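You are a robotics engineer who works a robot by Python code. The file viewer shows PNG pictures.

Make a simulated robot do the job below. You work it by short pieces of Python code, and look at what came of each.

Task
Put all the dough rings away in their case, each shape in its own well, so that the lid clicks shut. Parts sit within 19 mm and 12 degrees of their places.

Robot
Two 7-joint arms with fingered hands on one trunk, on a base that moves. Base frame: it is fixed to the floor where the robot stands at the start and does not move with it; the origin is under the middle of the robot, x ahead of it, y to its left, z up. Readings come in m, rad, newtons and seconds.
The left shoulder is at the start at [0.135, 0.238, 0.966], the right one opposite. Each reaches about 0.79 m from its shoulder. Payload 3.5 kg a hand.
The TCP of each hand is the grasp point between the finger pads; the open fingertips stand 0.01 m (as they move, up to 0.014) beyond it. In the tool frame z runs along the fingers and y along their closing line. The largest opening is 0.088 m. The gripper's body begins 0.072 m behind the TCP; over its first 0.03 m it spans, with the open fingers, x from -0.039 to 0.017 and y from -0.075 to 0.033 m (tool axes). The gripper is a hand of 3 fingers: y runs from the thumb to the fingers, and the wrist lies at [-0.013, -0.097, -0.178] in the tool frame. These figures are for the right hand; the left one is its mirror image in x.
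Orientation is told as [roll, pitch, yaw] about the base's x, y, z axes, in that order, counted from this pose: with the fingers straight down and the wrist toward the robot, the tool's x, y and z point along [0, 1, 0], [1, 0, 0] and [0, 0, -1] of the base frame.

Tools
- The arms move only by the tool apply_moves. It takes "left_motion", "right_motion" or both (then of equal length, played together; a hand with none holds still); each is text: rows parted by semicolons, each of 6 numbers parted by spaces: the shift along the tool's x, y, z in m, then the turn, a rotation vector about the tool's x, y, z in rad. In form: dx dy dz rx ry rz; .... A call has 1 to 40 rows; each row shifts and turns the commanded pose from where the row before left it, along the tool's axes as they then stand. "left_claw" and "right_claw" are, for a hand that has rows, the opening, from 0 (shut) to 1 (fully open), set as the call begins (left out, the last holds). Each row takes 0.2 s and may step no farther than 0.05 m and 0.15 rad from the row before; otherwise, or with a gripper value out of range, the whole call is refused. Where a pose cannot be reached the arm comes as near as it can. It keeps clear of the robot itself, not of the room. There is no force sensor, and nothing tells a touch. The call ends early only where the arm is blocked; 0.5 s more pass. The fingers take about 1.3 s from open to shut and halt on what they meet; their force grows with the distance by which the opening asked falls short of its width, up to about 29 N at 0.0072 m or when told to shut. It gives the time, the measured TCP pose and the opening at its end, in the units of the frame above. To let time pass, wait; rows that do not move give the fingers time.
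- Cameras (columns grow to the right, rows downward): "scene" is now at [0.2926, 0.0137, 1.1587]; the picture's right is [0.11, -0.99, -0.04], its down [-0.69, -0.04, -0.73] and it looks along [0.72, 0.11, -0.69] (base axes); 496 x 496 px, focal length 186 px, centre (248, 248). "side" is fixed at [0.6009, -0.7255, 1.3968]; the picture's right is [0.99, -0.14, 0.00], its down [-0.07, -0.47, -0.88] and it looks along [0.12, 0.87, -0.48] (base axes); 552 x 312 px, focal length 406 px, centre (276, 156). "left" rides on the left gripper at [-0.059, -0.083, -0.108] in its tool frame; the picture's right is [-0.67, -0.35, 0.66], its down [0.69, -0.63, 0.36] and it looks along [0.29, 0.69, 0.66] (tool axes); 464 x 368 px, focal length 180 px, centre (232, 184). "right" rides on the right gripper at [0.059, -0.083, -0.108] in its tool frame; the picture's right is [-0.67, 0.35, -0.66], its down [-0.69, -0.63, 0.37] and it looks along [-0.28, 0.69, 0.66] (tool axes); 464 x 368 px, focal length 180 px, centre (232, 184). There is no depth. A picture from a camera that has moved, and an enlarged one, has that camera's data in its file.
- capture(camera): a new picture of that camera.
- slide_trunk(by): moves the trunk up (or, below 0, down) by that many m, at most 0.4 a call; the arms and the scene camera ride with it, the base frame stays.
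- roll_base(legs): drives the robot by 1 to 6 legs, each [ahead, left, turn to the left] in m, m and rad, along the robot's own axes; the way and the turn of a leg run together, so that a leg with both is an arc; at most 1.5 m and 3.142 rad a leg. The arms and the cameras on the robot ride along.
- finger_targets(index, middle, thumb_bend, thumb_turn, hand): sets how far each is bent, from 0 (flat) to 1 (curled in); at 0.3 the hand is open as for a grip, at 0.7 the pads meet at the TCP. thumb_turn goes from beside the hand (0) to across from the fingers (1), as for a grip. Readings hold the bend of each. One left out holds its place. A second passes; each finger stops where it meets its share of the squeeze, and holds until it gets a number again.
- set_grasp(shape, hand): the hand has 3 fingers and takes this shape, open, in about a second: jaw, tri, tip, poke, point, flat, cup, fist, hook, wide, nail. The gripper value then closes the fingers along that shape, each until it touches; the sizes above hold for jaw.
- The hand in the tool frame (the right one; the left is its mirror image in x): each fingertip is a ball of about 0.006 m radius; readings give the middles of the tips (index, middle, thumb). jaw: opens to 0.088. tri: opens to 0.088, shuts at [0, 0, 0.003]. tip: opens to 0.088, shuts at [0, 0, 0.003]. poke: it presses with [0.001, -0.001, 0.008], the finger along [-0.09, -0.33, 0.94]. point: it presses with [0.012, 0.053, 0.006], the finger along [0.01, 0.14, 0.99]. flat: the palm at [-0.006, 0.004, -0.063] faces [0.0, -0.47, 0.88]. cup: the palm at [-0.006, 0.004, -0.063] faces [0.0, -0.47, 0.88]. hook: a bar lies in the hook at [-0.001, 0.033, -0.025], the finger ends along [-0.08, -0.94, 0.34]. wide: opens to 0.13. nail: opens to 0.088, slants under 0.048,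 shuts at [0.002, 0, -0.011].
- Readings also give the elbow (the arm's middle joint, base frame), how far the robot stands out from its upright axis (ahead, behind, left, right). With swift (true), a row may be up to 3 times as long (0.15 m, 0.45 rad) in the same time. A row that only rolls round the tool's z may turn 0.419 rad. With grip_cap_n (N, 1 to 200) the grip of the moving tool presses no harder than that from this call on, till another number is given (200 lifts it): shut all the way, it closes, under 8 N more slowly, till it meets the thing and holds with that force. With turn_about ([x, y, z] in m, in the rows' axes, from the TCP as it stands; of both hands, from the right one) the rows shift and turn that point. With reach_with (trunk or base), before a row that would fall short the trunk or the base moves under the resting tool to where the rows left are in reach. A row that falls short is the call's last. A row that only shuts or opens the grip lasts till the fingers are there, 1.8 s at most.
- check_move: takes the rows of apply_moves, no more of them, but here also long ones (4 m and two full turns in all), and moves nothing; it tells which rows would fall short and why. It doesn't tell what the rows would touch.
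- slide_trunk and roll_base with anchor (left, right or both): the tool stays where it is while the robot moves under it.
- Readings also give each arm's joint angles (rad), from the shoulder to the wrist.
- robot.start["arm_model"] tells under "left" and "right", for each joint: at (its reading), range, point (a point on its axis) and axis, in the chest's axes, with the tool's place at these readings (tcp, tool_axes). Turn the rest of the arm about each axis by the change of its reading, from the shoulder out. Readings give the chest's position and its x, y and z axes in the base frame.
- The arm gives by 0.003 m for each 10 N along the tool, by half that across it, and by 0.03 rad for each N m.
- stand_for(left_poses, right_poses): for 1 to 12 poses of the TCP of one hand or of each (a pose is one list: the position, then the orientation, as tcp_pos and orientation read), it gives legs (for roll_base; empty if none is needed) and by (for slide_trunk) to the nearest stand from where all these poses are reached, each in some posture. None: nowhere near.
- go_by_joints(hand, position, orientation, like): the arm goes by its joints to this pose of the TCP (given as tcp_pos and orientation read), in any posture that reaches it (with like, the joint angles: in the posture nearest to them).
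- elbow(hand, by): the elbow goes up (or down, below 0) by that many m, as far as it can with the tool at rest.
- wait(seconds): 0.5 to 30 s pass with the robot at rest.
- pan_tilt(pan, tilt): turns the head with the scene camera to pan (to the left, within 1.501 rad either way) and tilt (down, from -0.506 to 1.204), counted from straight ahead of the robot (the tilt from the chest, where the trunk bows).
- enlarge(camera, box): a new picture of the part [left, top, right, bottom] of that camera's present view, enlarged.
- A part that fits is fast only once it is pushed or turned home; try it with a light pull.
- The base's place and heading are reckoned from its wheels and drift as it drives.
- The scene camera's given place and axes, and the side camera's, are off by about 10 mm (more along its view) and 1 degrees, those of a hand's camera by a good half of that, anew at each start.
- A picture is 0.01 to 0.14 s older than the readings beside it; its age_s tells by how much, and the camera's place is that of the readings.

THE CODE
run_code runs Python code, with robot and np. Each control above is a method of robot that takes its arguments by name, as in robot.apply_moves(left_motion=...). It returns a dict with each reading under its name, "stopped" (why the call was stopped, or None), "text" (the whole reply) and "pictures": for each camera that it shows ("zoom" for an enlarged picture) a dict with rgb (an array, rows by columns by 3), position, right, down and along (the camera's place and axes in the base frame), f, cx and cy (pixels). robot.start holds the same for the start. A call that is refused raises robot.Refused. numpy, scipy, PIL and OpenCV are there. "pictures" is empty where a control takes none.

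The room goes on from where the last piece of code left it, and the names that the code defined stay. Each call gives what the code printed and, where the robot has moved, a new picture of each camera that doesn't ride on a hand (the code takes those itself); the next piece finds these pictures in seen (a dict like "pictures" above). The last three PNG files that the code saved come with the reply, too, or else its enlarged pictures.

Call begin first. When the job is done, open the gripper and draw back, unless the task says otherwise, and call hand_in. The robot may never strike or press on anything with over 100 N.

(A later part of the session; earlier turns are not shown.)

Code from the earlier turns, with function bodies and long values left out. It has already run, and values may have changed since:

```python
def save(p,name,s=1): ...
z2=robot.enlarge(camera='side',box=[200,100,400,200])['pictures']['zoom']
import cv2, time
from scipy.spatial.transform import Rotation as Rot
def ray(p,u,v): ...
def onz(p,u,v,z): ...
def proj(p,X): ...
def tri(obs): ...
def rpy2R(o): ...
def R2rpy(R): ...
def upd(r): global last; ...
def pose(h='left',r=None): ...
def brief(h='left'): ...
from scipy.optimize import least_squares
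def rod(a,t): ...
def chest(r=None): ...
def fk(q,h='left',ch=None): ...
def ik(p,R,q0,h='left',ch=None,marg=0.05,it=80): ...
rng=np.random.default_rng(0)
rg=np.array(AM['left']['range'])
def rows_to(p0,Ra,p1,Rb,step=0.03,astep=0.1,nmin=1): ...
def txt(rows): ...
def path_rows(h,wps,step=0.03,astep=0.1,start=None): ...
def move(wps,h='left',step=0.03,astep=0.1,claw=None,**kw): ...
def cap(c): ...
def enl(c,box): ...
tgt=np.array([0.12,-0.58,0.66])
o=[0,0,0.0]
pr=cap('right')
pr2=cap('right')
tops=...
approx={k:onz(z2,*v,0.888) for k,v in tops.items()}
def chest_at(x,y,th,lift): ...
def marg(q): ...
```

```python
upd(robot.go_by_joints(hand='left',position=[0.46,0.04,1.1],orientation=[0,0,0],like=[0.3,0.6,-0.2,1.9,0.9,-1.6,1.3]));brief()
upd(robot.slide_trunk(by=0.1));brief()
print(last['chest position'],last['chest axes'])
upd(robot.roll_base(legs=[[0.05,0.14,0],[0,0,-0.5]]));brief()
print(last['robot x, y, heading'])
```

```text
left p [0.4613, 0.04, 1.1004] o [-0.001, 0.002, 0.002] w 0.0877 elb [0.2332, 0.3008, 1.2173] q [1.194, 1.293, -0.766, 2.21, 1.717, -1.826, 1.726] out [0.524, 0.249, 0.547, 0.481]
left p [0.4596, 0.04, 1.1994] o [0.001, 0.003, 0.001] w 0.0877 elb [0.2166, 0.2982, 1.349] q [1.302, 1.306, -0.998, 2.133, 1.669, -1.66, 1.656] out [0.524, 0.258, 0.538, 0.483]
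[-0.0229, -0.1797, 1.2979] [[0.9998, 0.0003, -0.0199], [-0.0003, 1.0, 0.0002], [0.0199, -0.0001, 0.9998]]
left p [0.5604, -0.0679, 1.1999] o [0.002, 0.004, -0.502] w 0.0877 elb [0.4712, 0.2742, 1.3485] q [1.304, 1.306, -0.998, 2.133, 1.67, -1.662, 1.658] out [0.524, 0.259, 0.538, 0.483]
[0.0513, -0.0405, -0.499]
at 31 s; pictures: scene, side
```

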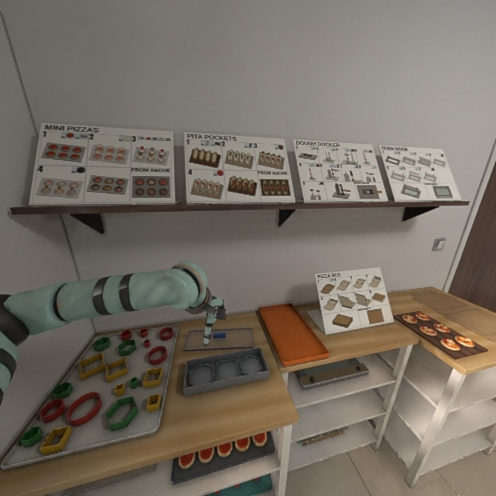

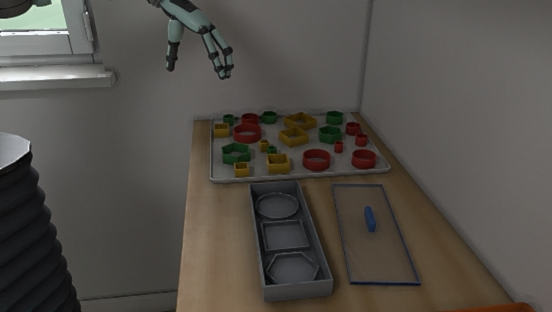

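```python
upd(robot.roll_base(legs=[[0.123,0.067,0]]));brief()
print(last['robot x, y, heading'])
upd(robot.pan_tilt(pan=0.5,tilt=1.2))
pa=cap('scene');save(pa,'a.png',1.5)
print({k:v for k,v in pa.items() if k!='rgb'})
```

```text
left p [0.7022, -0.069, 1.199] o [0.0, 0.006, -0.502] w 0.0877 elb [0.6131, 0.2742, 1.3486] q [1.304, 1.306, -0.998, 2.133, 1.67, -1.66, 1.656] out [0.525, 0.257, 0.539, 0.482]
[0.1921, -0.0383, -0.507]
{'position': array([ 0.2526, -0.0394,  1.4678]), 'right': array([-0.006 , -0.9999, -0.0096]), 'down': array([-0.9376,  0.009 , -0.3475]), 'along': array([ 0.3476,  0.0069, -0.9376]), 'f': 186.4, 'cx': 248.0, 'cy': 248.0, 'age_s': 0.04}
at 35 s; pictures: scene, side, a.png
```

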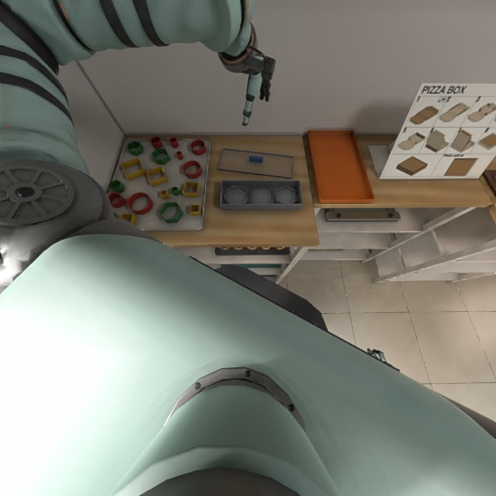

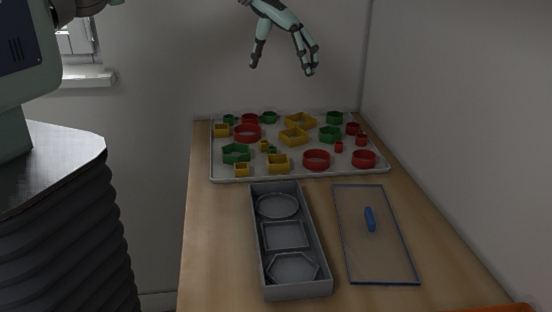

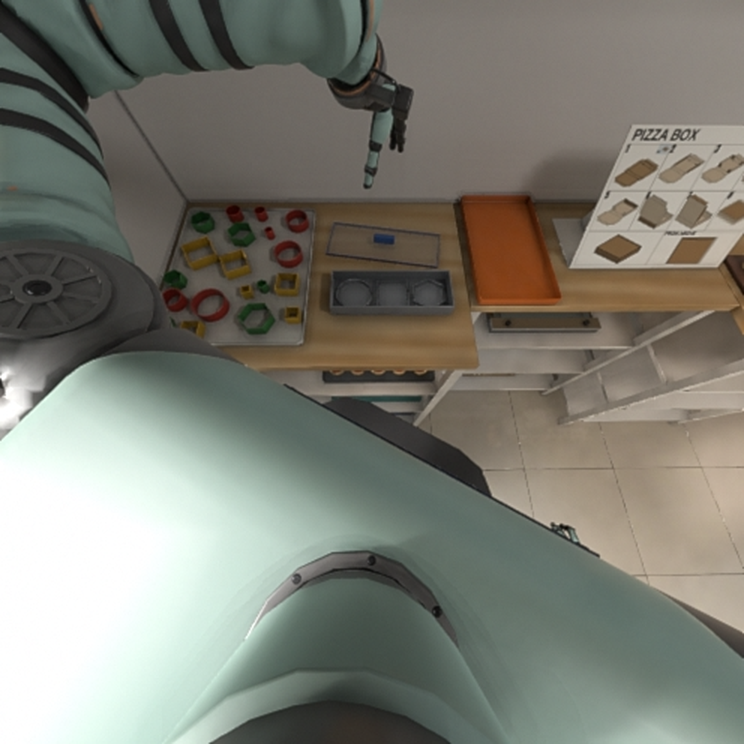

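```python
def hires(c,box=None,s=3):
    """stitched picture of box (native px) at scale s"""
    W,H={'left':(464,368),'right':(464,368),'scene':(496,496),'side':(552,312)}[c]
    if box is None: box=[0,0,W,H]
    l,t,r,b=[int(round(v)) for v in box];l=max(l,0);t=max(t,0);r=min(r,W);b=min(b,H)
    tw,th=W//s,H//s
    out=np.zeros(((b-t)*s,(r-l)*s,3),np.float32);wt=np.zeros(out.shape[:2],np.float32)
    nx=int(np.ceil((r-l)/(tw-2)));ny=int(np.ceil((b-t)/(th-2)))
    base=cap(c);f0,cx0,cy0=base['f'],base['cx'],base['cy']
    F,CX,CY=f0*s,(cx0-l)*s,(cy0-t)*s
    xs=np.linspace(l,r-tw,nx) if nx>1 else [np.clip((l+r-tw)/2,0,W-tw)]
    ys=np.linspace(t,b-th,ny) if ny>1 else [np.clip((t+b-th)/2,0,H-th)]
    for x in xs:
        for y in ys:
            z=enl(c,[x,y,int(x)+tw,int(y)+th]);k=F/z['f']
            M=np.array([[k,0,CX-k*z['cx']+0.5*k-0.5],[0,k,CY-k*z['cy']+0.5*k-0.5]])
            im=cv2.warpAffine(z['rgb'].astype(np.float32),M,out.shape[1::-1],flags=cv2.INTER_LINEAR)
            w=cv2.warpAffine(np.ones(z['rgb'].shape[:2],np.float32),M,out.shape[1::-1],flags=cv2.INTER_LINEAR)
            out+=im;wt+=w
    p=dict(base);p.update(rgb=np.clip(out/np.maximum(wt,1e-3)[...,None],0,255).astype(np.uint8),f=F,cx=CX,cy=CY,cam=c,tcp=pose('left'),f0=f0)
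    return p
def roi(c,pts,pad=6):
    b=cap(c);uv=proj(b,np.array(pts));return [uv[:,0].min()-pad,uv[:,1].min()-pad,uv[:,0].max()+pad,uv[:,1].max()+pad]
TRAY=[[x,y,z] for x in(0.55,1.03) for y in(0.12,0.52) for z in(0.855,0.89)]
CASE=[[x,y,z] for x in(0.63,0.78) for y in(-0.25,0.08) for z in(0.85,0.9)]
print(move([([0.70,0.0,1.06],[0,0,-0.2]),([0.68,0.2,1.02],[0,0,0])]));brief()
t0=time.time()
V=[hires('left',None,3)];print(time.time()-t0)
save(V[0],'a.png')
```

```text
[ 0.0008  0.0014  0.     -0.004  -0.005  -0.001 ]
left p [0.6808, 0.2014, 1.02] o [-0.004, -0.005, -0.001] w 0.0877 elb [0.4827, 0.4063, 1.3894] q [0.541, 1.934, -1.19, 2.356, 0.73, -0.96, 2.084] out [0.367, 0.259, 0.601, 0.482]
6.967792272567749
at 38 s; pictures: scene, side, a.png
```

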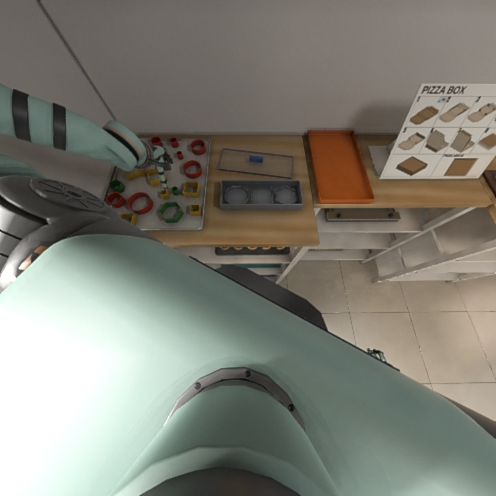

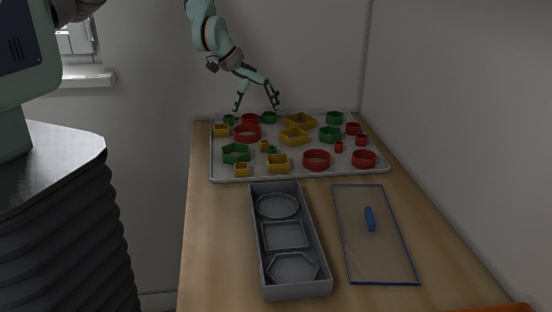

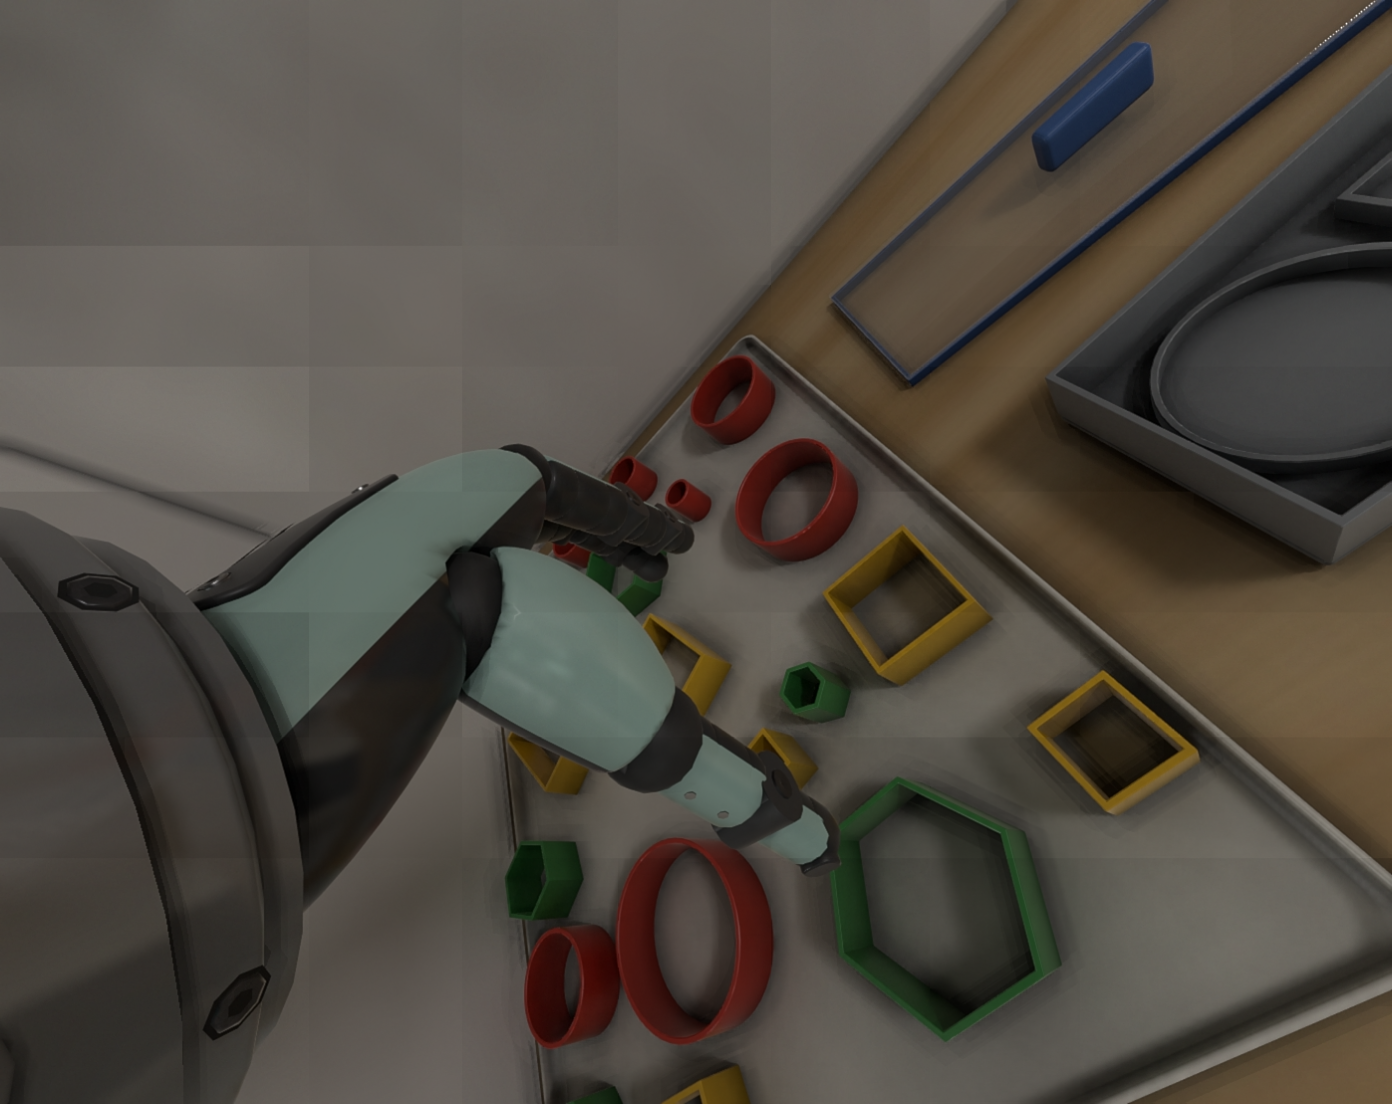

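```python
print(move([([0.72,0.02,1.02],[0,0,0])]));brief()
V.append(hires('left',None,3))
upd(robot.elbow(hand='left',by=-0.2));brief()
print(move([([0.72,-0.10,1.0],[0,0,-0.5])]));brief()
V.append(hires('left',None,3))
save(V[1],'a.png');save(V[2],'b.png')
```

```text
[-0.0011 -0.0011 -0.0013  0.003   0.007   0.001 ]
left p [0.7189, 0.0189, 1.0187] o [0.003, 0.007, 0.001] w 0.0877 elb [0.5906, 0.3072, 1.2671] q [0.874, 1.279, -1.141, 2.136, 1.152, -1.667, 2.194] out [0.49, 0.257, 0.562, 0.483]
left p [0.7189, 0.0191, 1.0175] o [0.001, 0.009, 0.001] w 0.0877 elb [0.5009, 0.2654, 1.0738] q [0.295, 0.663, -0.236, 2.115, 1.014, -2.197, 1.738] out [0.489, 0.259, 0.489, 0.483]
[ 0.0018  0.0008  0.0008 -0.0024 -0.0044 -0.002 ]
left p [0.7218, -0.0992, 1.0008] o [0.0, -0.005, -0.502] w 0.0877 elb [0.5405, 0.2096, 1.0906] q [0.501, 0.613, -0.459, 1.894, 0.937, -1.765, 1.248] out [0.557, 0.259, 0.463, 0.483]
at 43 s; pictures: scene, side, a.png, b.png
```

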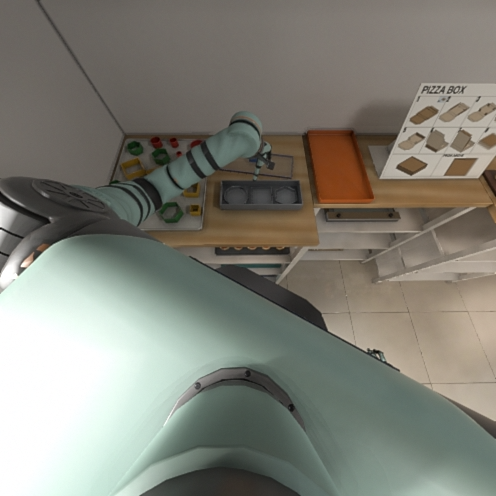

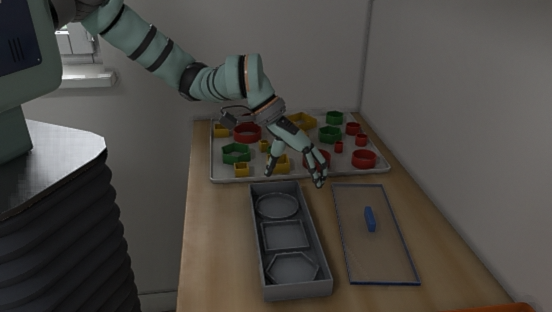

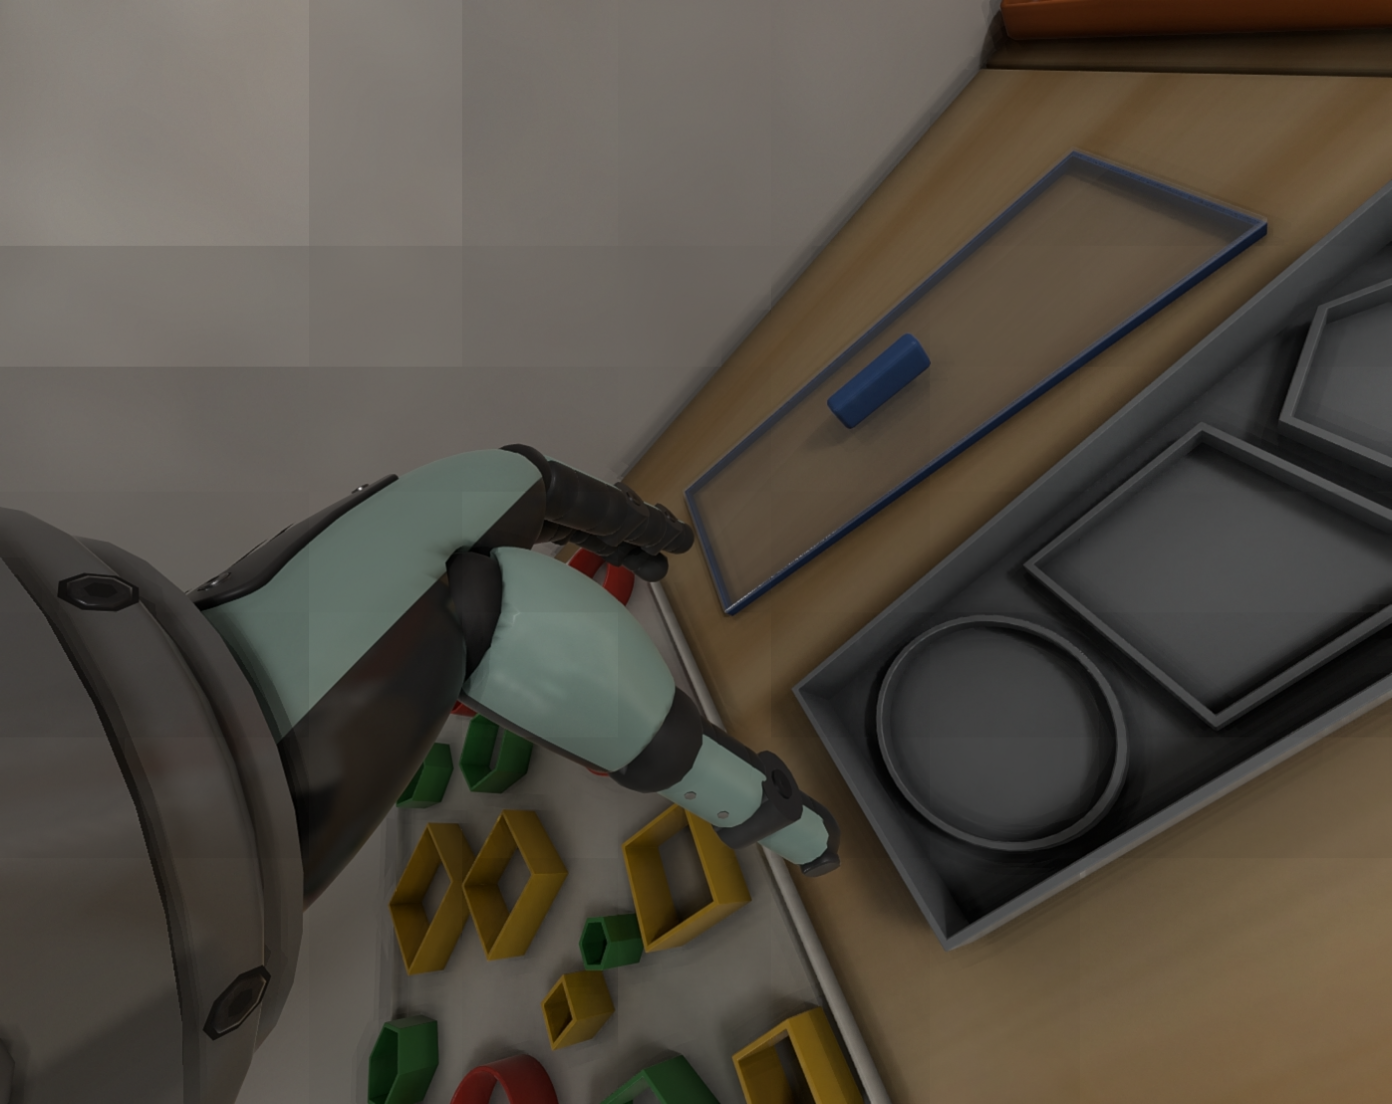

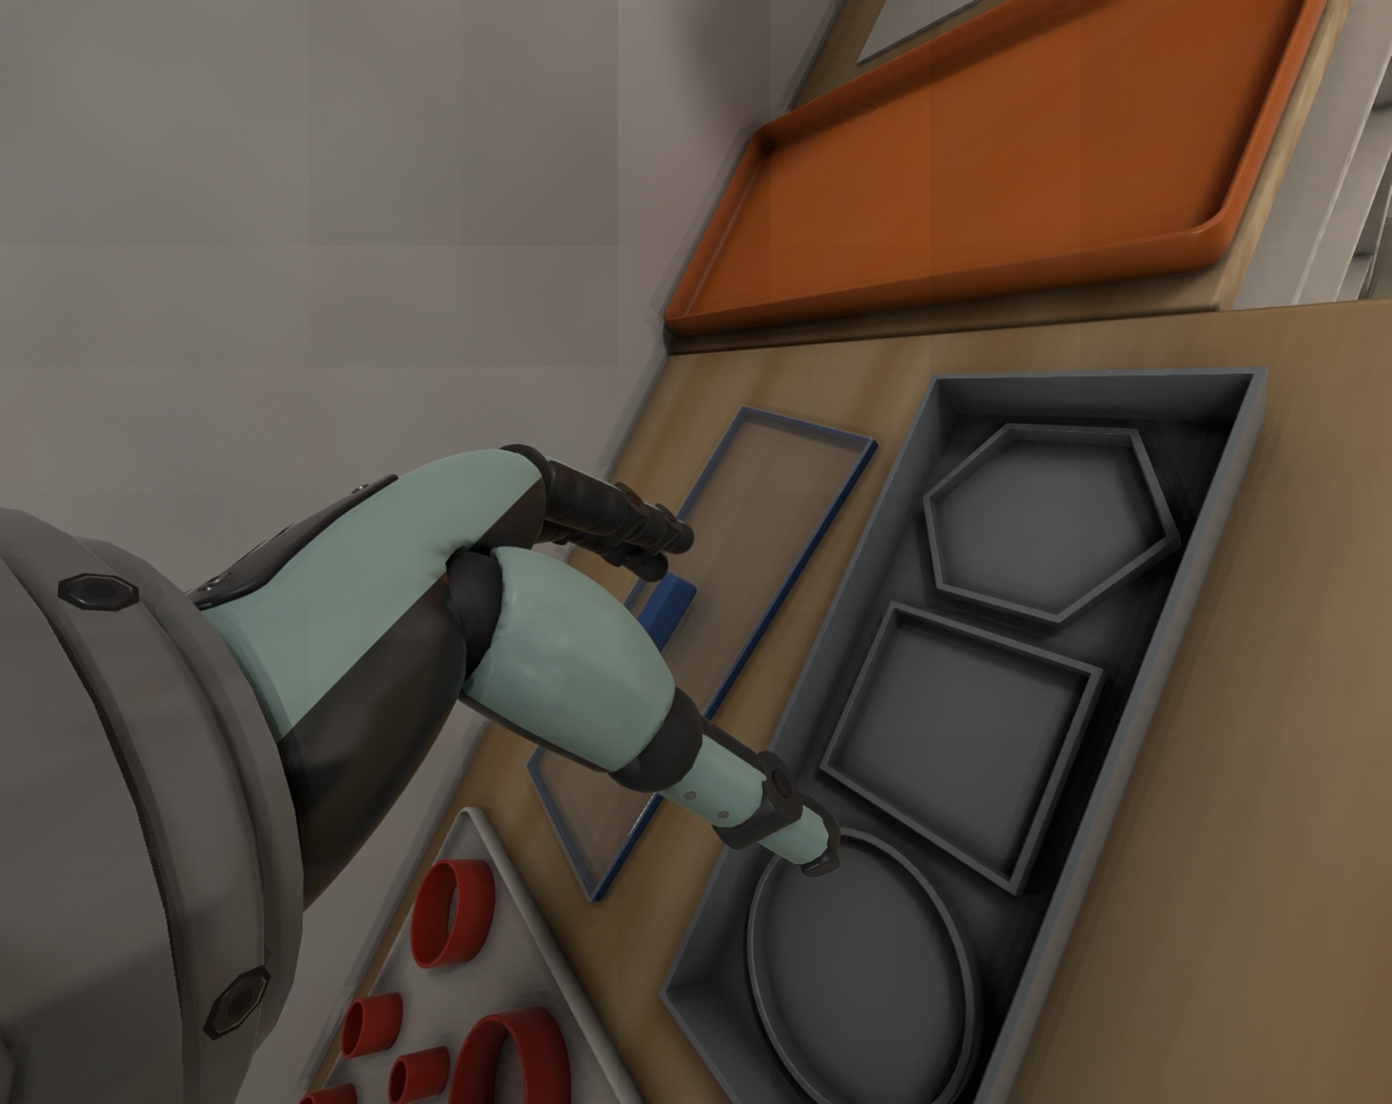

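```python
def smove(p1,o1,chunk=0.1,achunk=0.5,h='left',**kw):
    p0,Ra=pose(h);p1=np.array(p1,float);Rb=o1 if np.shape(o1)==(3,3) else rpy2R(o1)
    rv=Rot.from_matrix(Rb@Ra.T).as_rotvec()
    n=int(max(1,np.ceil(np.linalg.norm(p1-p0)/chunk),np.ceil(np.linalg.norm(rv)/achunk)))
    for i in range(1,n+1):
        e=move([(p0+(p1-p0)*i/n,Rot.from_rotvec(rv*i/n).as_matrix()@Ra)],h,**kw)
        el=last['left_elbow']
        if last.get('stopped') or np.linalg.norm(e[:3])>0.008: brief();raise RuntimeError('move short %s'%e)
        if el[1]>0.425 or el[2]<0.99: brief();raise RuntimeError('elbow')
    return e
smove([0.74,0.12,1.03],[0,0,0.7]);brief()
V.append(hires('left',None,3))
smove([0.72,0.36,1.03],[0,0,0.7]);brief()
V.append(hires('left',None,3))
smove([0.86,0.36,1.03],[0,0,0.2]);brief()
V.append(hires('left',None,3))
save(V[3],'a.png',0.7);save(V[4],'b.png',0.7);save(V[5],'c.png',0.7)
```

```text
left p [0.7389, 0.1229, 1.0297] o [0.008, -0.004, 0.702] w 0.0877 elb [0.4696, 0.1998, 1.0345] q [0.286, 0.354, 0.134, 2.042, 0.918, -2.766, 2.143] out [0.44, 0.259, 0.47, 0.483]
left p [0.7193, 0.3601, 1.0295] o [-0.007, -0.002, 0.708] w 0.0877 elb [0.3882, 0.3707, 1.0862] q [-0.22, 0.721, 0.618, 2.023, 1.019, -2.08, 1.564] out [0.305, 0.26, 0.671, 0.482]
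left p [0.8617, 0.3596, 1.0287] o [-0.005, 0.004, 0.196] w 0.0877 elb [0.4882, 0.361, 1.1356] q [0.106, 0.955, 0.452, 1.384, 1.084, -1.511, 0.735] out [0.444, 0.26, 0.727, 0.482]
at 54 s; pictures: scene, side, a.png, b.png, c.png
```

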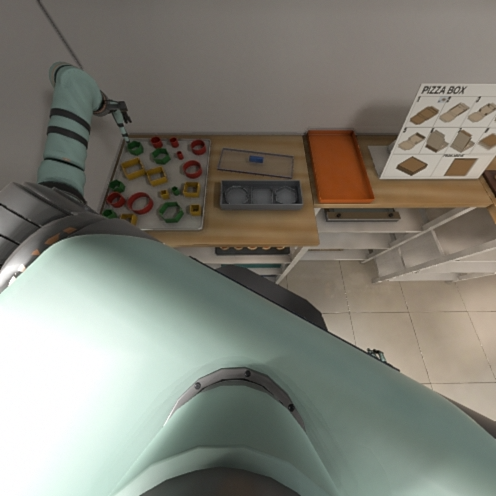

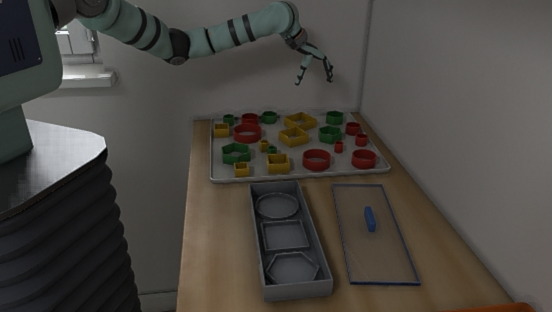

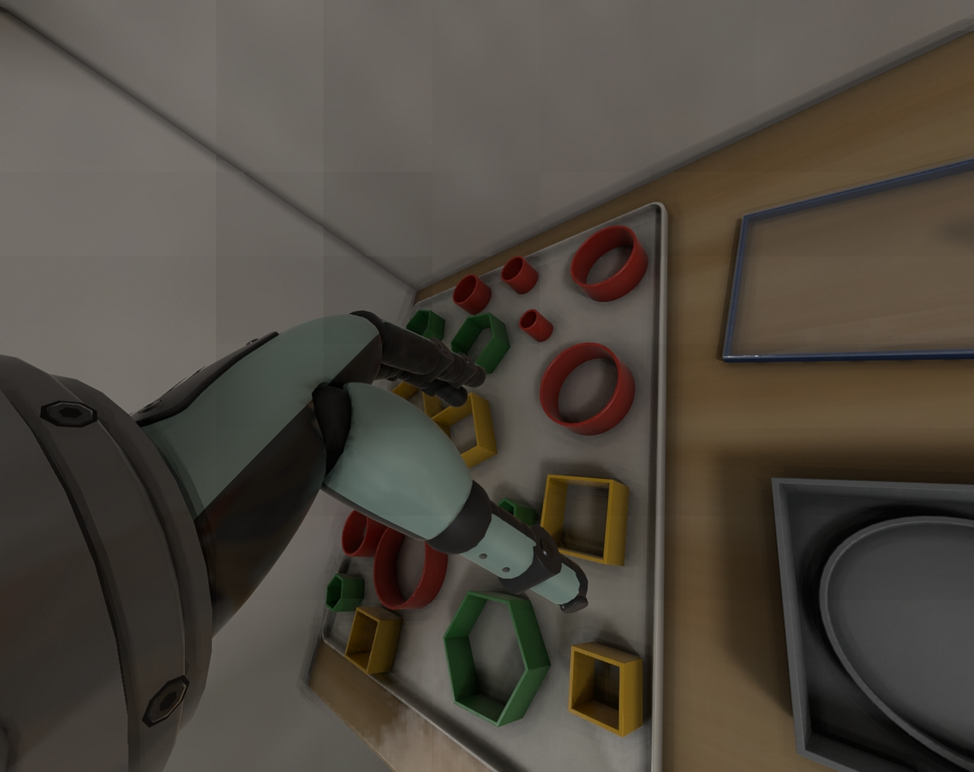

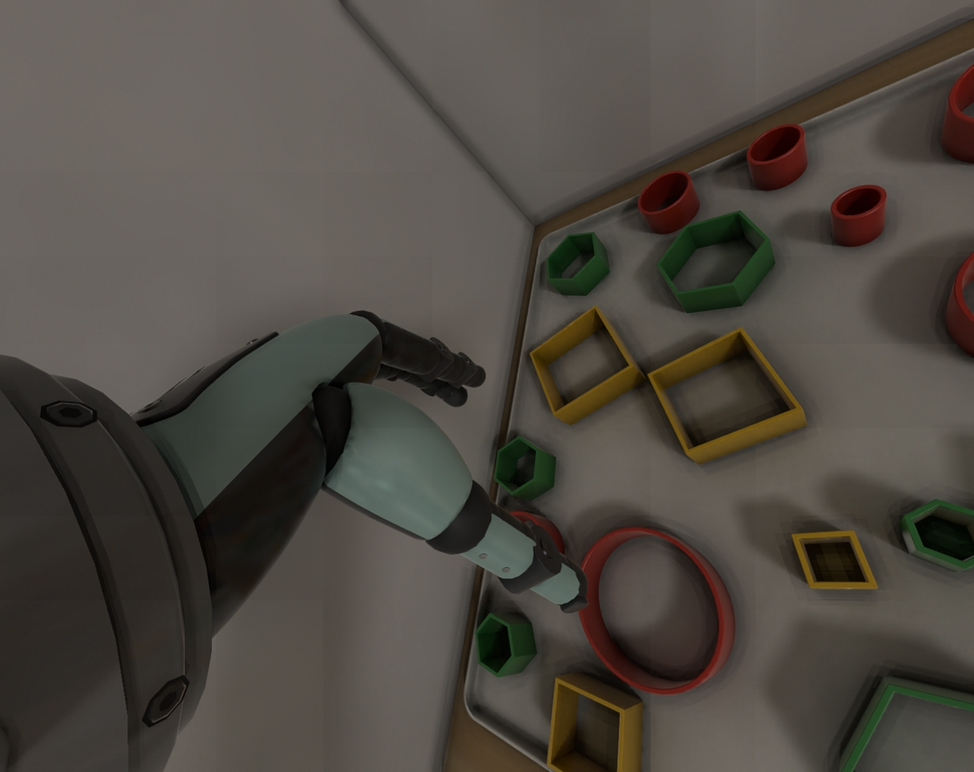

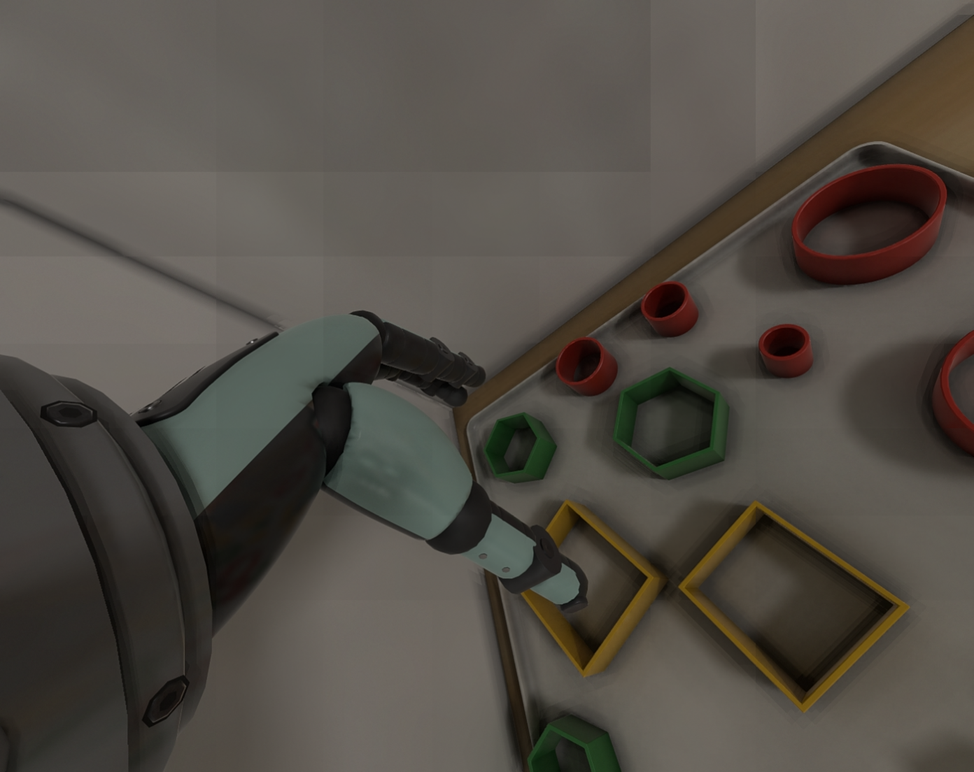

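```python
def camR(p): return np.array([p['right'],p['down'],p['along']],float).T
for v in V:
    P,R=v['tcp'];print(R.T@(v['position']-P),(R.T@camR(v)).T.ravel())
k=1/0.7
obs={'cfl':[(0,1048,379),(1,793,690),(2,661,994),(3,772*k,479*k)],'cnl':[(0,1340,522),(1,947,944),(3,800*k,752*k)],
'sq1':[(1,1203,423),(2,891,602)],'sq2':[(1,1025,566),(2,819,768)],'sq3':[(1,1217,726),(2,1015,892)],
'yf1':[(0,902,527),(3,612*k,479*k)],'yf2':[(0,824,595),(3,547*k,476*k)],'yf4':[(0,974,601),(3,604*k,561*k),(1,713,901)],
'ye1':[(0,1104,672),(3,622*k,660*k)],'ye3':[(0,1107,808),(3,570*k,704*k)],'ye2':[(0,1028,728),(3,572*k,646*k),(1,733,1058)],
'yb1':[(4,741*k,329*k),(5,755*k,501*k),(0,650,615)],'yb2':[(4,648*k,376*k),(5,679*k,587*k),(1,463,887)],'yb3':[(4,691*k,454*k),(5,804*k,711*k),(1,491,958)],'yb4':[(4,801*k,409*k),(5,908*k,605*k),(1,533,875)],
'ya1':[(4,595*k,308*k),(5,567*k,501*k)],'ya3':[(4,558*k,413*k),(5,585*k,675*k),(1,410,974)],
'lid1':[(0,831,300),(1,684,492),(2,528,765),(3,742*k,215*k)],'lid2':[(0,910,378),(1,727,611),(2,592,899),(3,724*k,357*k)],'lid3':[(1,1074,151),(2,744,406)],'lid4':[(1,1267,221),(2,875,439)]}
def corr(p,c):
    q=dict(p);R=camR(p);q['position']=np.array(p['position'])+R@c[:3];R=R@Rot.from_rotvec(c[3:6]).as_matrix()
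    q['right'],q['down'],q['along']=R.T
    if len(c)>6:q['f']=p['f']*(1+c[6])
    return q
names=list(obs)
X0=np.array([tri([(V[i],u,v) for i,u,v in obs[n]])[0] for n in names])
def res(x):
    c=x[:7];X=x[7:].reshape(-1,3);W=[corr(v,c) for v in V];r=[]
    for n,P in zip(names,X):
        for i,u,v in obs[n]: r+=list(proj(W[i],P)-[u,v])
    return np.r_[r,c[:3]/0.006,c[3:6]/0.012,c[6]/0.003]
s=least_squares(res,np.r_[np.zeros(7),X0.ravel()],loss='soft_l1',f_scale=2)
print('cal',s.x[:7],'rms',np.sqrt(np.mean(s.fun[:-7]**2)),np.abs(s.fun).max())
CAL=s.x[:7].copy()
for n,P in zip(names,s.x[7:].reshape(-1,3)):print(n,P)
```

```text
[-0.0584 -0.0825 -0.1089] [-0.6705 -0.3496  0.6543  0.6851 -0.6301  0.3655  0.2846  0.6935  0.6619]
[-0.0596 -0.0831 -0.1086] [-0.6698 -0.3468  0.6565  0.685  -0.6299  0.3661  0.2865  0.6949  0.6595]
[-0.0591 -0.083  -0.1082] [-0.6707 -0.3492  0.6545  0.6847 -0.6306  0.3654  0.2851  0.6932  0.662 ]
[-0.0591 -0.0825 -0.1091] [-0.6694 -0.3511  0.6548  0.6866 -0.629   0.3646  0.2839  0.6935  0.6621]
[-0.058  -0.0833 -0.1087] [-0.6692 -0.3489  0.656   0.6865 -0.6283  0.3661  0.2843  0.6954  0.6599]
[-0.0569 -0.0829 -0.1091] [-0.6696 -0.3483  0.656   0.6863 -0.628   0.3669  0.2842  0.6958  0.6595]
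cal [-0.0087 -0.0031 -0.0126 -0.0017  0.0028 -0.006   0.0152] rms 1.5646555556971073 6.825855052625457
cfl [0.7611 0.0516 0.9039]
cnl [0.6476 0.0499 0.9065]
sq1 [ 0.7445 -0.1482  0.887 ]
sq2 [ 0.7453 -0.0651  0.8849]
sq3 [ 0.6618 -0.0663  0.8841]
yf1 [0.7578 0.1422 0.8986]
yf2 [0.7573 0.1945 0.9001]
yf4 [0.7045 0.1435 0.9008]
ye1 [0.6543 0.1294 0.8992]
ye3 [0.6209 0.1614 0.8962]
ye2 [0.6522 0.1621 0.8997]
yb1 [0.8406 0.3001 0.8962]
yb2 [0.8148 0.3587 0.8961]
yb3 [0.7566 0.3319 0.8965]
yb4 [0.7821 0.2741 0.8992]
ya1 [0.8907 0.409  0.8899]
ya3 [0.7889 0.4329 0.8972]
lid1 [0.9763 0.06   0.868 ]
lid2 [0.8516 0.0763 0.8727]
lid3 [ 0.9279 -0.2589  0.8678]
lid4 [ 0.8024 -0.2383  0.8729]
at 54 s; pictures: none, as the robot has not moved
```

```python
HANDPOLY=np.array([(0,500),(190,585),(395,467),(500,436),(560,450),(645,476),(703,528),(695,560),(668,588),(630,592),(684,682),(783,744),(848,828),(843,883),(800,883),(722,853),(608,788),(468,720),(403,823),(314,913),(294,1012),(250,1104),(0,1104)])
HM=np.zeros((1104,1392),np.uint8);cv2.fillPoly(HM,[HANDPOLY],1)
def cmask(rgb,c):
    r,g,b=[rgb[...,i].astype(float)+2 for i in range(3)]
    if c=='r':return (r>1.7*g)&(r>1.7*b)&(r>20)
    if c=='y':return (r>3.0*b)&(g>2.2*b)&(g>0.58*r)&(r>20)
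    return (g>1.45*r)&(g>1.25*b)&(g>14)
NS={'r':48,'y':4,'g':6}
def loop(n,a,yaw):
    # a = apothem; yaw = direction of a face normal
    t=yaw+np.pi/n+2*np.pi*np.arange(n)/n;r=a/np.cos(np.pi/n) if n<10 else a
    return np.c_[r*np.cos(t),r*np.sin(t)]
def ring_loops(c,x,y,a,yaw,z0,h,t):
    n=NS[c];o=loop(n,a,yaw)+[x,y];i=loop(n,a-t,yaw)+[x,y]
    f=lambda L,z:np.c_[L,np.full(n,z)]
    return f(o,z0+h),f(i,z0+h),f(o,z0),f(i,z0)
def draw_ring(img,p,Ls,val=1,s=1):
    uv=[proj(p,L)*s-0.5 for L in Ls]
    if min(((L-p['position'])@p['along']).min() for L in Ls)<0.02:return
    ot,it,ob,ib=[np.round(u*8).astype(np.int32) for u in uv];n=len(ot)
    for j in range(n):
        k=(j+1)%n
        for A,B in((ot,it),(ot,ob),(it,ib)):
            cv2.fillConvexPoly(img,np.array([A[j],A[k],B[k],B[j]]),val,shift=3)
W=[corr(v,CAL) for v in V];sc_=1/3
MS={c:[cv2.resize((cmask(v['rgb'],c)).astype(np.float32),None,fx=sc_,fy=sc_,interpolation=cv2.INTER_AREA) for v in V] for c in 'ryg'}
hm=1-cv2.resize(HM,None,fx=sc_,fy=sc_,interpolation=cv2.INTER_NEAREST)
a0={'g_a':16,'r_a':23,'g_b':19,'y_a':36,'g_c':23,'r_b':19,'r_c':15,'g_d':31,'y_b':32,'r_d':42,'y_c':21,'y_d':11,'g_e':11,'g_f':40,'y_e':16,'y_f':26,'r_e':36,'r_f':31,'r_g':11}
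RG={k:np.array([approx[k][0]-0.003,approx[k][1]-0.026,a0[k]/1000,0.]) for k in approx}
Z0,HH,TW=0.868,0.030,0.002
def score(k,par):
    s=0
    for w,m in zip(W,MS[k[0]]):
        im=np.zeros(hm.shape,np.uint8);draw_ring(im,w,ring_loops(k[0],*par,Z0,HH,TW),1,sc_);im=im*hm
        n=im.sum()
        if n>0:s+=(2*(im*m).sum()-n)/np.sqrt(n+100)
    return s
for k in RG:
    par=RG[k].copy()
    if k[0]!='r':
        ys=np.arange(0,2*np.pi/NS[k[0]],0.13);par[3]=ys[np.argmax([score(k,np.r_[par[:3],y]) for y in ys])]
    b=score(k,par)
    for st in(0.008,0.004,0.002,0.001):
        imp=True
        while imp:
            imp=False
            for j in range(3 if k[0]=='r' else 4):
                if j==2 and st>0.003:continue
                for sg in(1,-1):
                    q=par.copy();q[j]+=sg*st*[1,1,0.5,30][j];sq=score(k,q)
                    if sq>b:b,par,imp=sq,q,True
    RG[k]=par;print(k,par,round(b))
def overlay(w,items,name=None,s=1):
    im=w['rgb'].copy()
    im=np.clip(im.astype(float)*1.4,0,255).astype(np.uint8)
    for L in items:
        if ((L-w['position'])@w['along']).min()<0.02:continue
        cv2.polylines(im,[np.round((proj(w,L)-0.5)*8).astype(np.int32)],True,(0,255,255),1,cv2.LINE_AA,shift=3)
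    if name:save({'rgb':im},name,s)
    return im
overlay(W[4],[ring_loops(k[0],*RG[k],Z0,HH,TW)[j] for k in RG for j in(0,2)],'a.png',0.8);
```

```text
g_a [0.6153 0.4605 0.0145 0.26  ] 22
r_a [0.6833 0.4542 0.0255 0.    ] 41
g_b [0.7455 0.4665 0.019  0.61  ] 57
y_a [0.8371 0.42   0.0345 0.46  ] 51
g_c [0.9543 0.4382 0.023  0.65  ] 36
r_b [0.9895 0.351  0.0195 0.    ] 53
r_c [0.9894 0.2734 0.014  0.    ] 67
g_d [0.9094 0.3179 0.031  1.02  ] 45
y_b [0.7983 0.3169 0.0325 0.43  ] 51
r_d [0.667  0.3579 0.042  0.    ] 76
y_c [0.5896 0.3855 0.02   0.13  ] 33
y_d [0.7075 0.2727 0.009  0.29  ] 17
g_e [0.7258 0.2342 0.0075 0.86  ] 17
g_f [0.6255 0.2354 0.0345 0.04  ] 15
y_e [ 0.6363  0.1457  0.016  -0.02  ] 22
y_f [0.7324 0.1689 0.026  1.56  ] 44
r_e [0.8365 0.1753 0.035  0.    ] 92
r_f [0.9603 0.162  0.0305 0.    ] 111
r_g [0.9127 0.237  0.01   0.    ] 62
at 54 s; pictures: a.png
```

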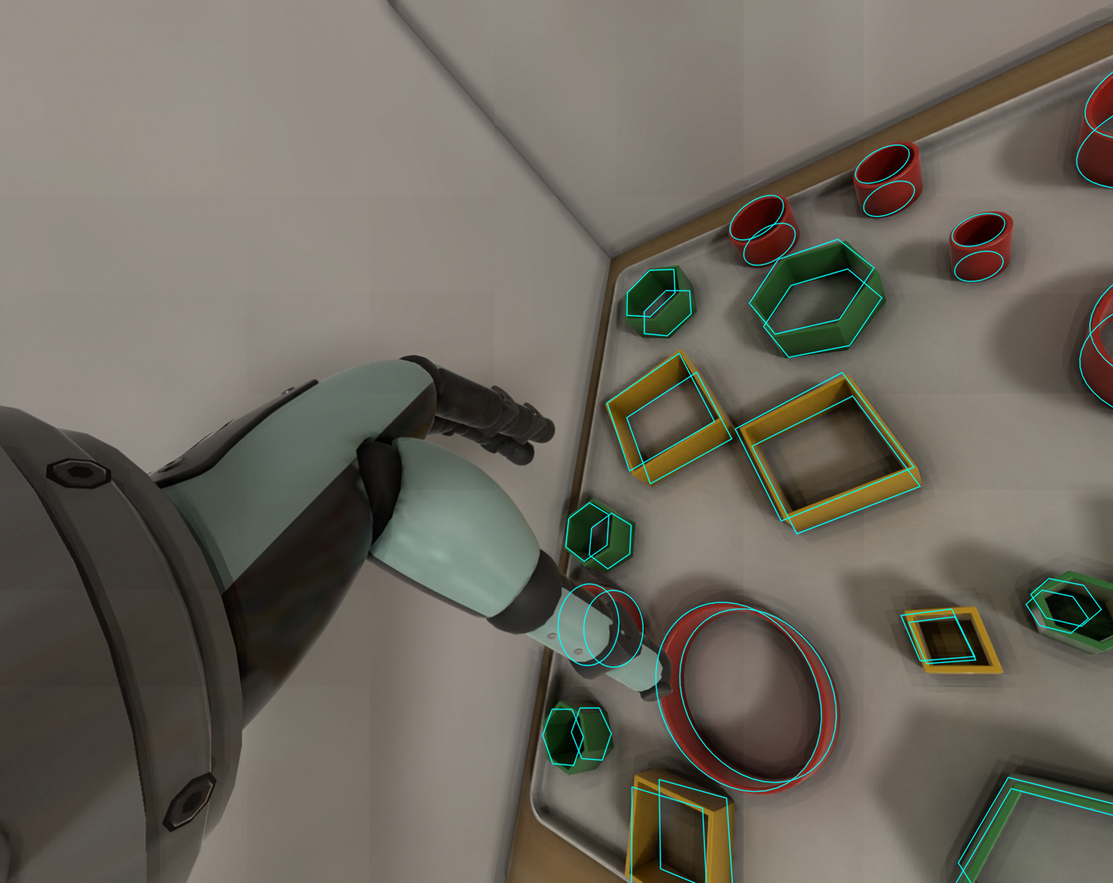

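```python
from scipy.ndimage import map_coordinates, gaussian_filter1d
def corr(p,c,d=None):
    q=dict(p);R=camR(p);pos=np.array(p['position'])+R@c[:3];R=R@Rot.from_rotvec(c[3:6]).as_matrix()
    if d is not None: pos=pos+d[:3];R=Rot.from_rotvec(d[3:6]).as_matrix()@R
    q['position']=pos;q['right'],q['down'],q['along']=R.T
    if len(c)>6:q['f']=p['f']*(1+c[6])
    if len(c)>7:q['k1']=c[7]
    return q
def proj(p,X):
    X=np.asarray(X,float)-np.array(p['position'])
    zz=X@np.array(p['along']);x=(X@np.array(p['right']))/zz;y=(X@np.array(p['down']))/zz
    d=1+p.get('k1',0)*np.minimum(x*x+y*y,4)
    return np.stack([p['cx']+p['f']*x*d,p['cy']+p['f']*y*d],-1)
def chroma(rgb,c):
    r,g,b=[rgb[...,i].astype(np.float32) for i in range(3)]
    return {'r':r-g,'y':(r+g)/2-b,'g':g-r}[c]
def ring_samples(c,m=None):
    n=NS[c]
    if c=='r':return [(l,j,0.0) for l in range(4) for j in range(0,n,1)]
    return [(l,j,f) for l in range(4) for j in range(n) for f in np.linspace(0.12,0.88,7)]+[(4,j,f) for j in range(n) for f in(0.25,0.5,0.75)]
SMP={c:np.array(ring_samples(c)) for c in 'ryg'}
def samp_pts(Ls,S):
    Ls=np.array(Ls);n=Ls.shape[1];l=S[:,0].astype(int);j=S[:,1].astype(int);f=S[:,2:3];v=l==4
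    A=Ls[np.where(v,0,l),j];B=np.where(v[:,None],Ls[2,j],Ls[np.where(v,0,l),(j+1)%n])
    return A+(B-A)*f,B-A
def edge_search(img,uv,nr,rad,thr=2.0):
    ts=np.arange(-rad-2,rad+2.01,0.5)
    P=uv[:,None,:]+ts[None,:,None]*nr[:,None,:];tg=np.c_[-nr[:,1],nr[:,0]]
    prof=sum(map_coordinates(img,[(P+o*tg[:,None,:])[...,1]-0.5,(P+o*tg[:,None,:])[...,0]-0.5],order=1,mode='nearest') for o in(-1.5,0,1.5))/3
    g=-gaussian_filter1d(prof,1.6,axis=1,order=1)*2
    gi=g[:,4:-4]*np.exp(-0.5*(ts[4:-4]/(1.2*rad))**2);i=np.argmax(gi,1)+4;ar=np.arange(len(uv))
    a,b,c=g[ar,i-1],g[ar,i],g[ar,i+1];den=a-2*b+c
    off=ts[i]+0.5*np.clip(0.5*(a-c)/np.where(np.abs(den)<1e-6,-1e-6,den),-1,1)
    return off,(b>thr)&(b>=a)&(b>=c)
def sil_meas(w,c,Ls,others,rad,ch=None):
    """silhouette edge measurements of one ring; others = mask of things that may hide/abut"""
    H,Wd=w['rgb'].shape[:2]
    if min(((L-w['position'])@w['along']).min() for L in Ls)<0.03:return None
    me=np.zeros((H,Wd),np.uint8);draw_ring(me,w,Ls)
    X,T=samp_pts(Ls,SMP[c]);uv=proj(w,X);t=proj(w,X+0.01*T)-uv;t/=np.linalg.norm(t,axis=1)[:,None]+1e-12
    nr=np.c_[t[:,1],-t[:,0]]
    ok=(uv[:,0]>rad+8)&(uv[:,0]<Wd-rad-8)&(uv[:,1]>rad+8)&(uv[:,1]<H-rad-8)
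    g=lambda M,P:M[np.clip(P[:,1].astype(int),0,H-1),np.clip(P[:,0].astype(int),0,Wd-1)]>0
    a,b=g(me,uv+1.8*nr),g(me,uv-1.8*nr);ok&=a!=b;nr[a]*=-1
    ok&=~g(me,uv+5*nr)
    for d in(-rad,0,rad/2,rad+2):ok&=~g(others,uv+d*nr)
    if not ok.any():return None
    off,good=edge_search(chroma(w['rgb'],c) if ch is None else ch,uv[ok],nr[ok],rad)
    idx=np.where(ok)[0][good]
    return idx,uv[idx]+off[good][:,None]*nr[idx],nr[idx]
keys=list(RG);CH=[{c:chroma(v['rgb'],c) for c in 'ryg'} for v in V]
x=np.r_[CAL,0,Z0,HH,TW,np.zeros(6*len(V)),np.array([RG[k] for k in keys]).ravel()]
def unpack(x):
    nv=len(V);return x[:8],x[8:11],x[11:11+6*nv].reshape(-1,6),x[11+6*nv:].reshape(-1,4)
def bundle(x,rads):
  for rad in rads:
    c,g,D,P=unpack(x);Wv=[corr(v,c,d) for v,d in zip(V,D)];M=[]
    LL=[ring_loops(k[0],*p,*g) for k,p in zip(keys,P)]
    for i,w in enumerate(Wv):
        ms=[]
        for L in LL:
            m=np.zeros(HM.shape,np.uint8);draw_ring(m,w,L);ms.append(m)
        tot=sum(ms)+HM
        for j,k in enumerate(keys):
            m=sil_meas(w,k[0],LL[j],tot-ms[j],rad,CH[i][k[0]])
            if m is not None and len(m[0]):M.append((i,j,SMP[k[0]][m[0]],m[1],m[2]))
    def res(x):
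        c,g,D,P=unpack(x);Wv=[corr(v,c,d) for v,d in zip(V,D)];LL=[np.array(ring_loops(k[0],*p,*g)) for k,p in zip(keys,P)]
        return np.concatenate([((proj(Wv[i],samp_pts(LL[j],S)[0])-uv)*nr).sum(1) for i,j,S,uv,nr in M])
    def pri(x):
        c,g,D,P=unpack(x)
        return 3*np.r_[c[:3]/0.006,c[3:6]/0.012,c[6]/0.01,c[7]/0.01,(D/[.0006,.0006,.0006,.002,.002,.002]).ravel(),[p[3]*10 for k,p in zip(keys,P) if k[0]=='r']]
    for it in range(2):
        r=res(x);wt=1/np.sqrt(1+(r/max(0.7,rad/4))**2);F=lambda x:np.r_[res(x)*wt,pri(x)];f0=F(x)
        J=np.array([(F(x+1e-6*np.eye(len(x))[i])-f0)/1e-6 for i in range(len(x))]).T
        x=x-np.linalg.lstsq(J,f0,rcond=None)[0]
    r=res(x);print(rad,len(r),'mad',np.median(np.abs(r)),unpack(x)[0],unpack(x)[1])
  return x
t0=time.time();x=bundle(x,[14,10,6,4]);print(time.time()-t0)
c,g,D,P=unpack(x);print(D)
for k,p in zip(keys,P):print(k,p)
overlay(corr(V[4],c,D[4]),[ring_loops(k[0],*p,*g)[j] for k,p in zip(keys,P) for j in(0,2)],'a.png',0.8);
```

```text
14 3096 mad 0.42460972810741304 [-0.0001  0.0011 -0.0014  0.0037  0.001  -0.0052  0.      0.0004] [0.86   0.0279 0.0016]
10 3553 mad 0.38075403736932856 [-0.0002  0.0007 -0.0012  0.0031  0.0015 -0.0045 -0.0009  0.0002] [0.8602 0.0279 0.0017]
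6 3427 mad 0.2606634881766551 [-0.0001  0.0006 -0.0011  0.0022  0.002  -0.0044 -0.0011 -0.0001] [0.8602 0.0276 0.002 ]
4 3204 mad 0.17448978301601897 [-0.0002  0.0006 -0.0009  0.0017  0.0027 -0.0043 -0.0015 -0.0004] [0.8604 0.0273 0.0022]
9.126957416534424
[[-0.0003  0.     -0.0002 -0.      0.0002  0.0001]
 [ 0.0005  0.     -0.0001 -0.0002 -0.0008 -0.0013]
 [ 0.      0.0002  0.0002  0.0009 -0.0005  0.0002]
 [-0.0002 -0.0005  0.0001 -0.0012 -0.0003  0.0011]
 [ 0.0001  0.0007  0.0002  0.0007 -0.0002  0.0004]
 [-0.0001 -0.0005 -0.0003 -0.0004  0.0007 -0.0005]]
g_a [ 0.6173  0.4589  0.0168 -0.1062]
r_a [ 0.6832  0.4519  0.0267 -0.0004]
g_b [0.7468 0.4638 0.0219 0.559 ]
y_a [0.8386 0.4173 0.0368 0.5011]
g_c [0.9544 0.4351 0.0268 0.7134]
r_b [ 0.9876  0.3483  0.0218 -0.0004]
r_c [ 0.9883  0.2709  0.0168 -0.0015]
g_d [0.9077 0.3159 0.0318 0.9395]
y_b [0.799  0.3149 0.0319 0.4092]
r_d [0.6685 0.3561 0.0418 0.001 ]
y_c [ 0.593   0.3852  0.0218 -0.0082]
y_d [0.7081 0.2693 0.0119 0.2119]
g_e [0.7264 0.2315 0.0109 0.7034]
g_f [0.628  0.2333 0.0368 0.0616]
y_e [0.6373 0.1439 0.0168 0.031 ]
y_f [0.7319 0.1672 0.0268 1.5391]
r_e [0.8349 0.1745 0.0368 0.0002]
r_f [ 0.959   0.1613  0.0318 -0.0012]
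r_g [0.9121 0.2362 0.0117 0.    ]
at 54 s; pictures: a.png
```

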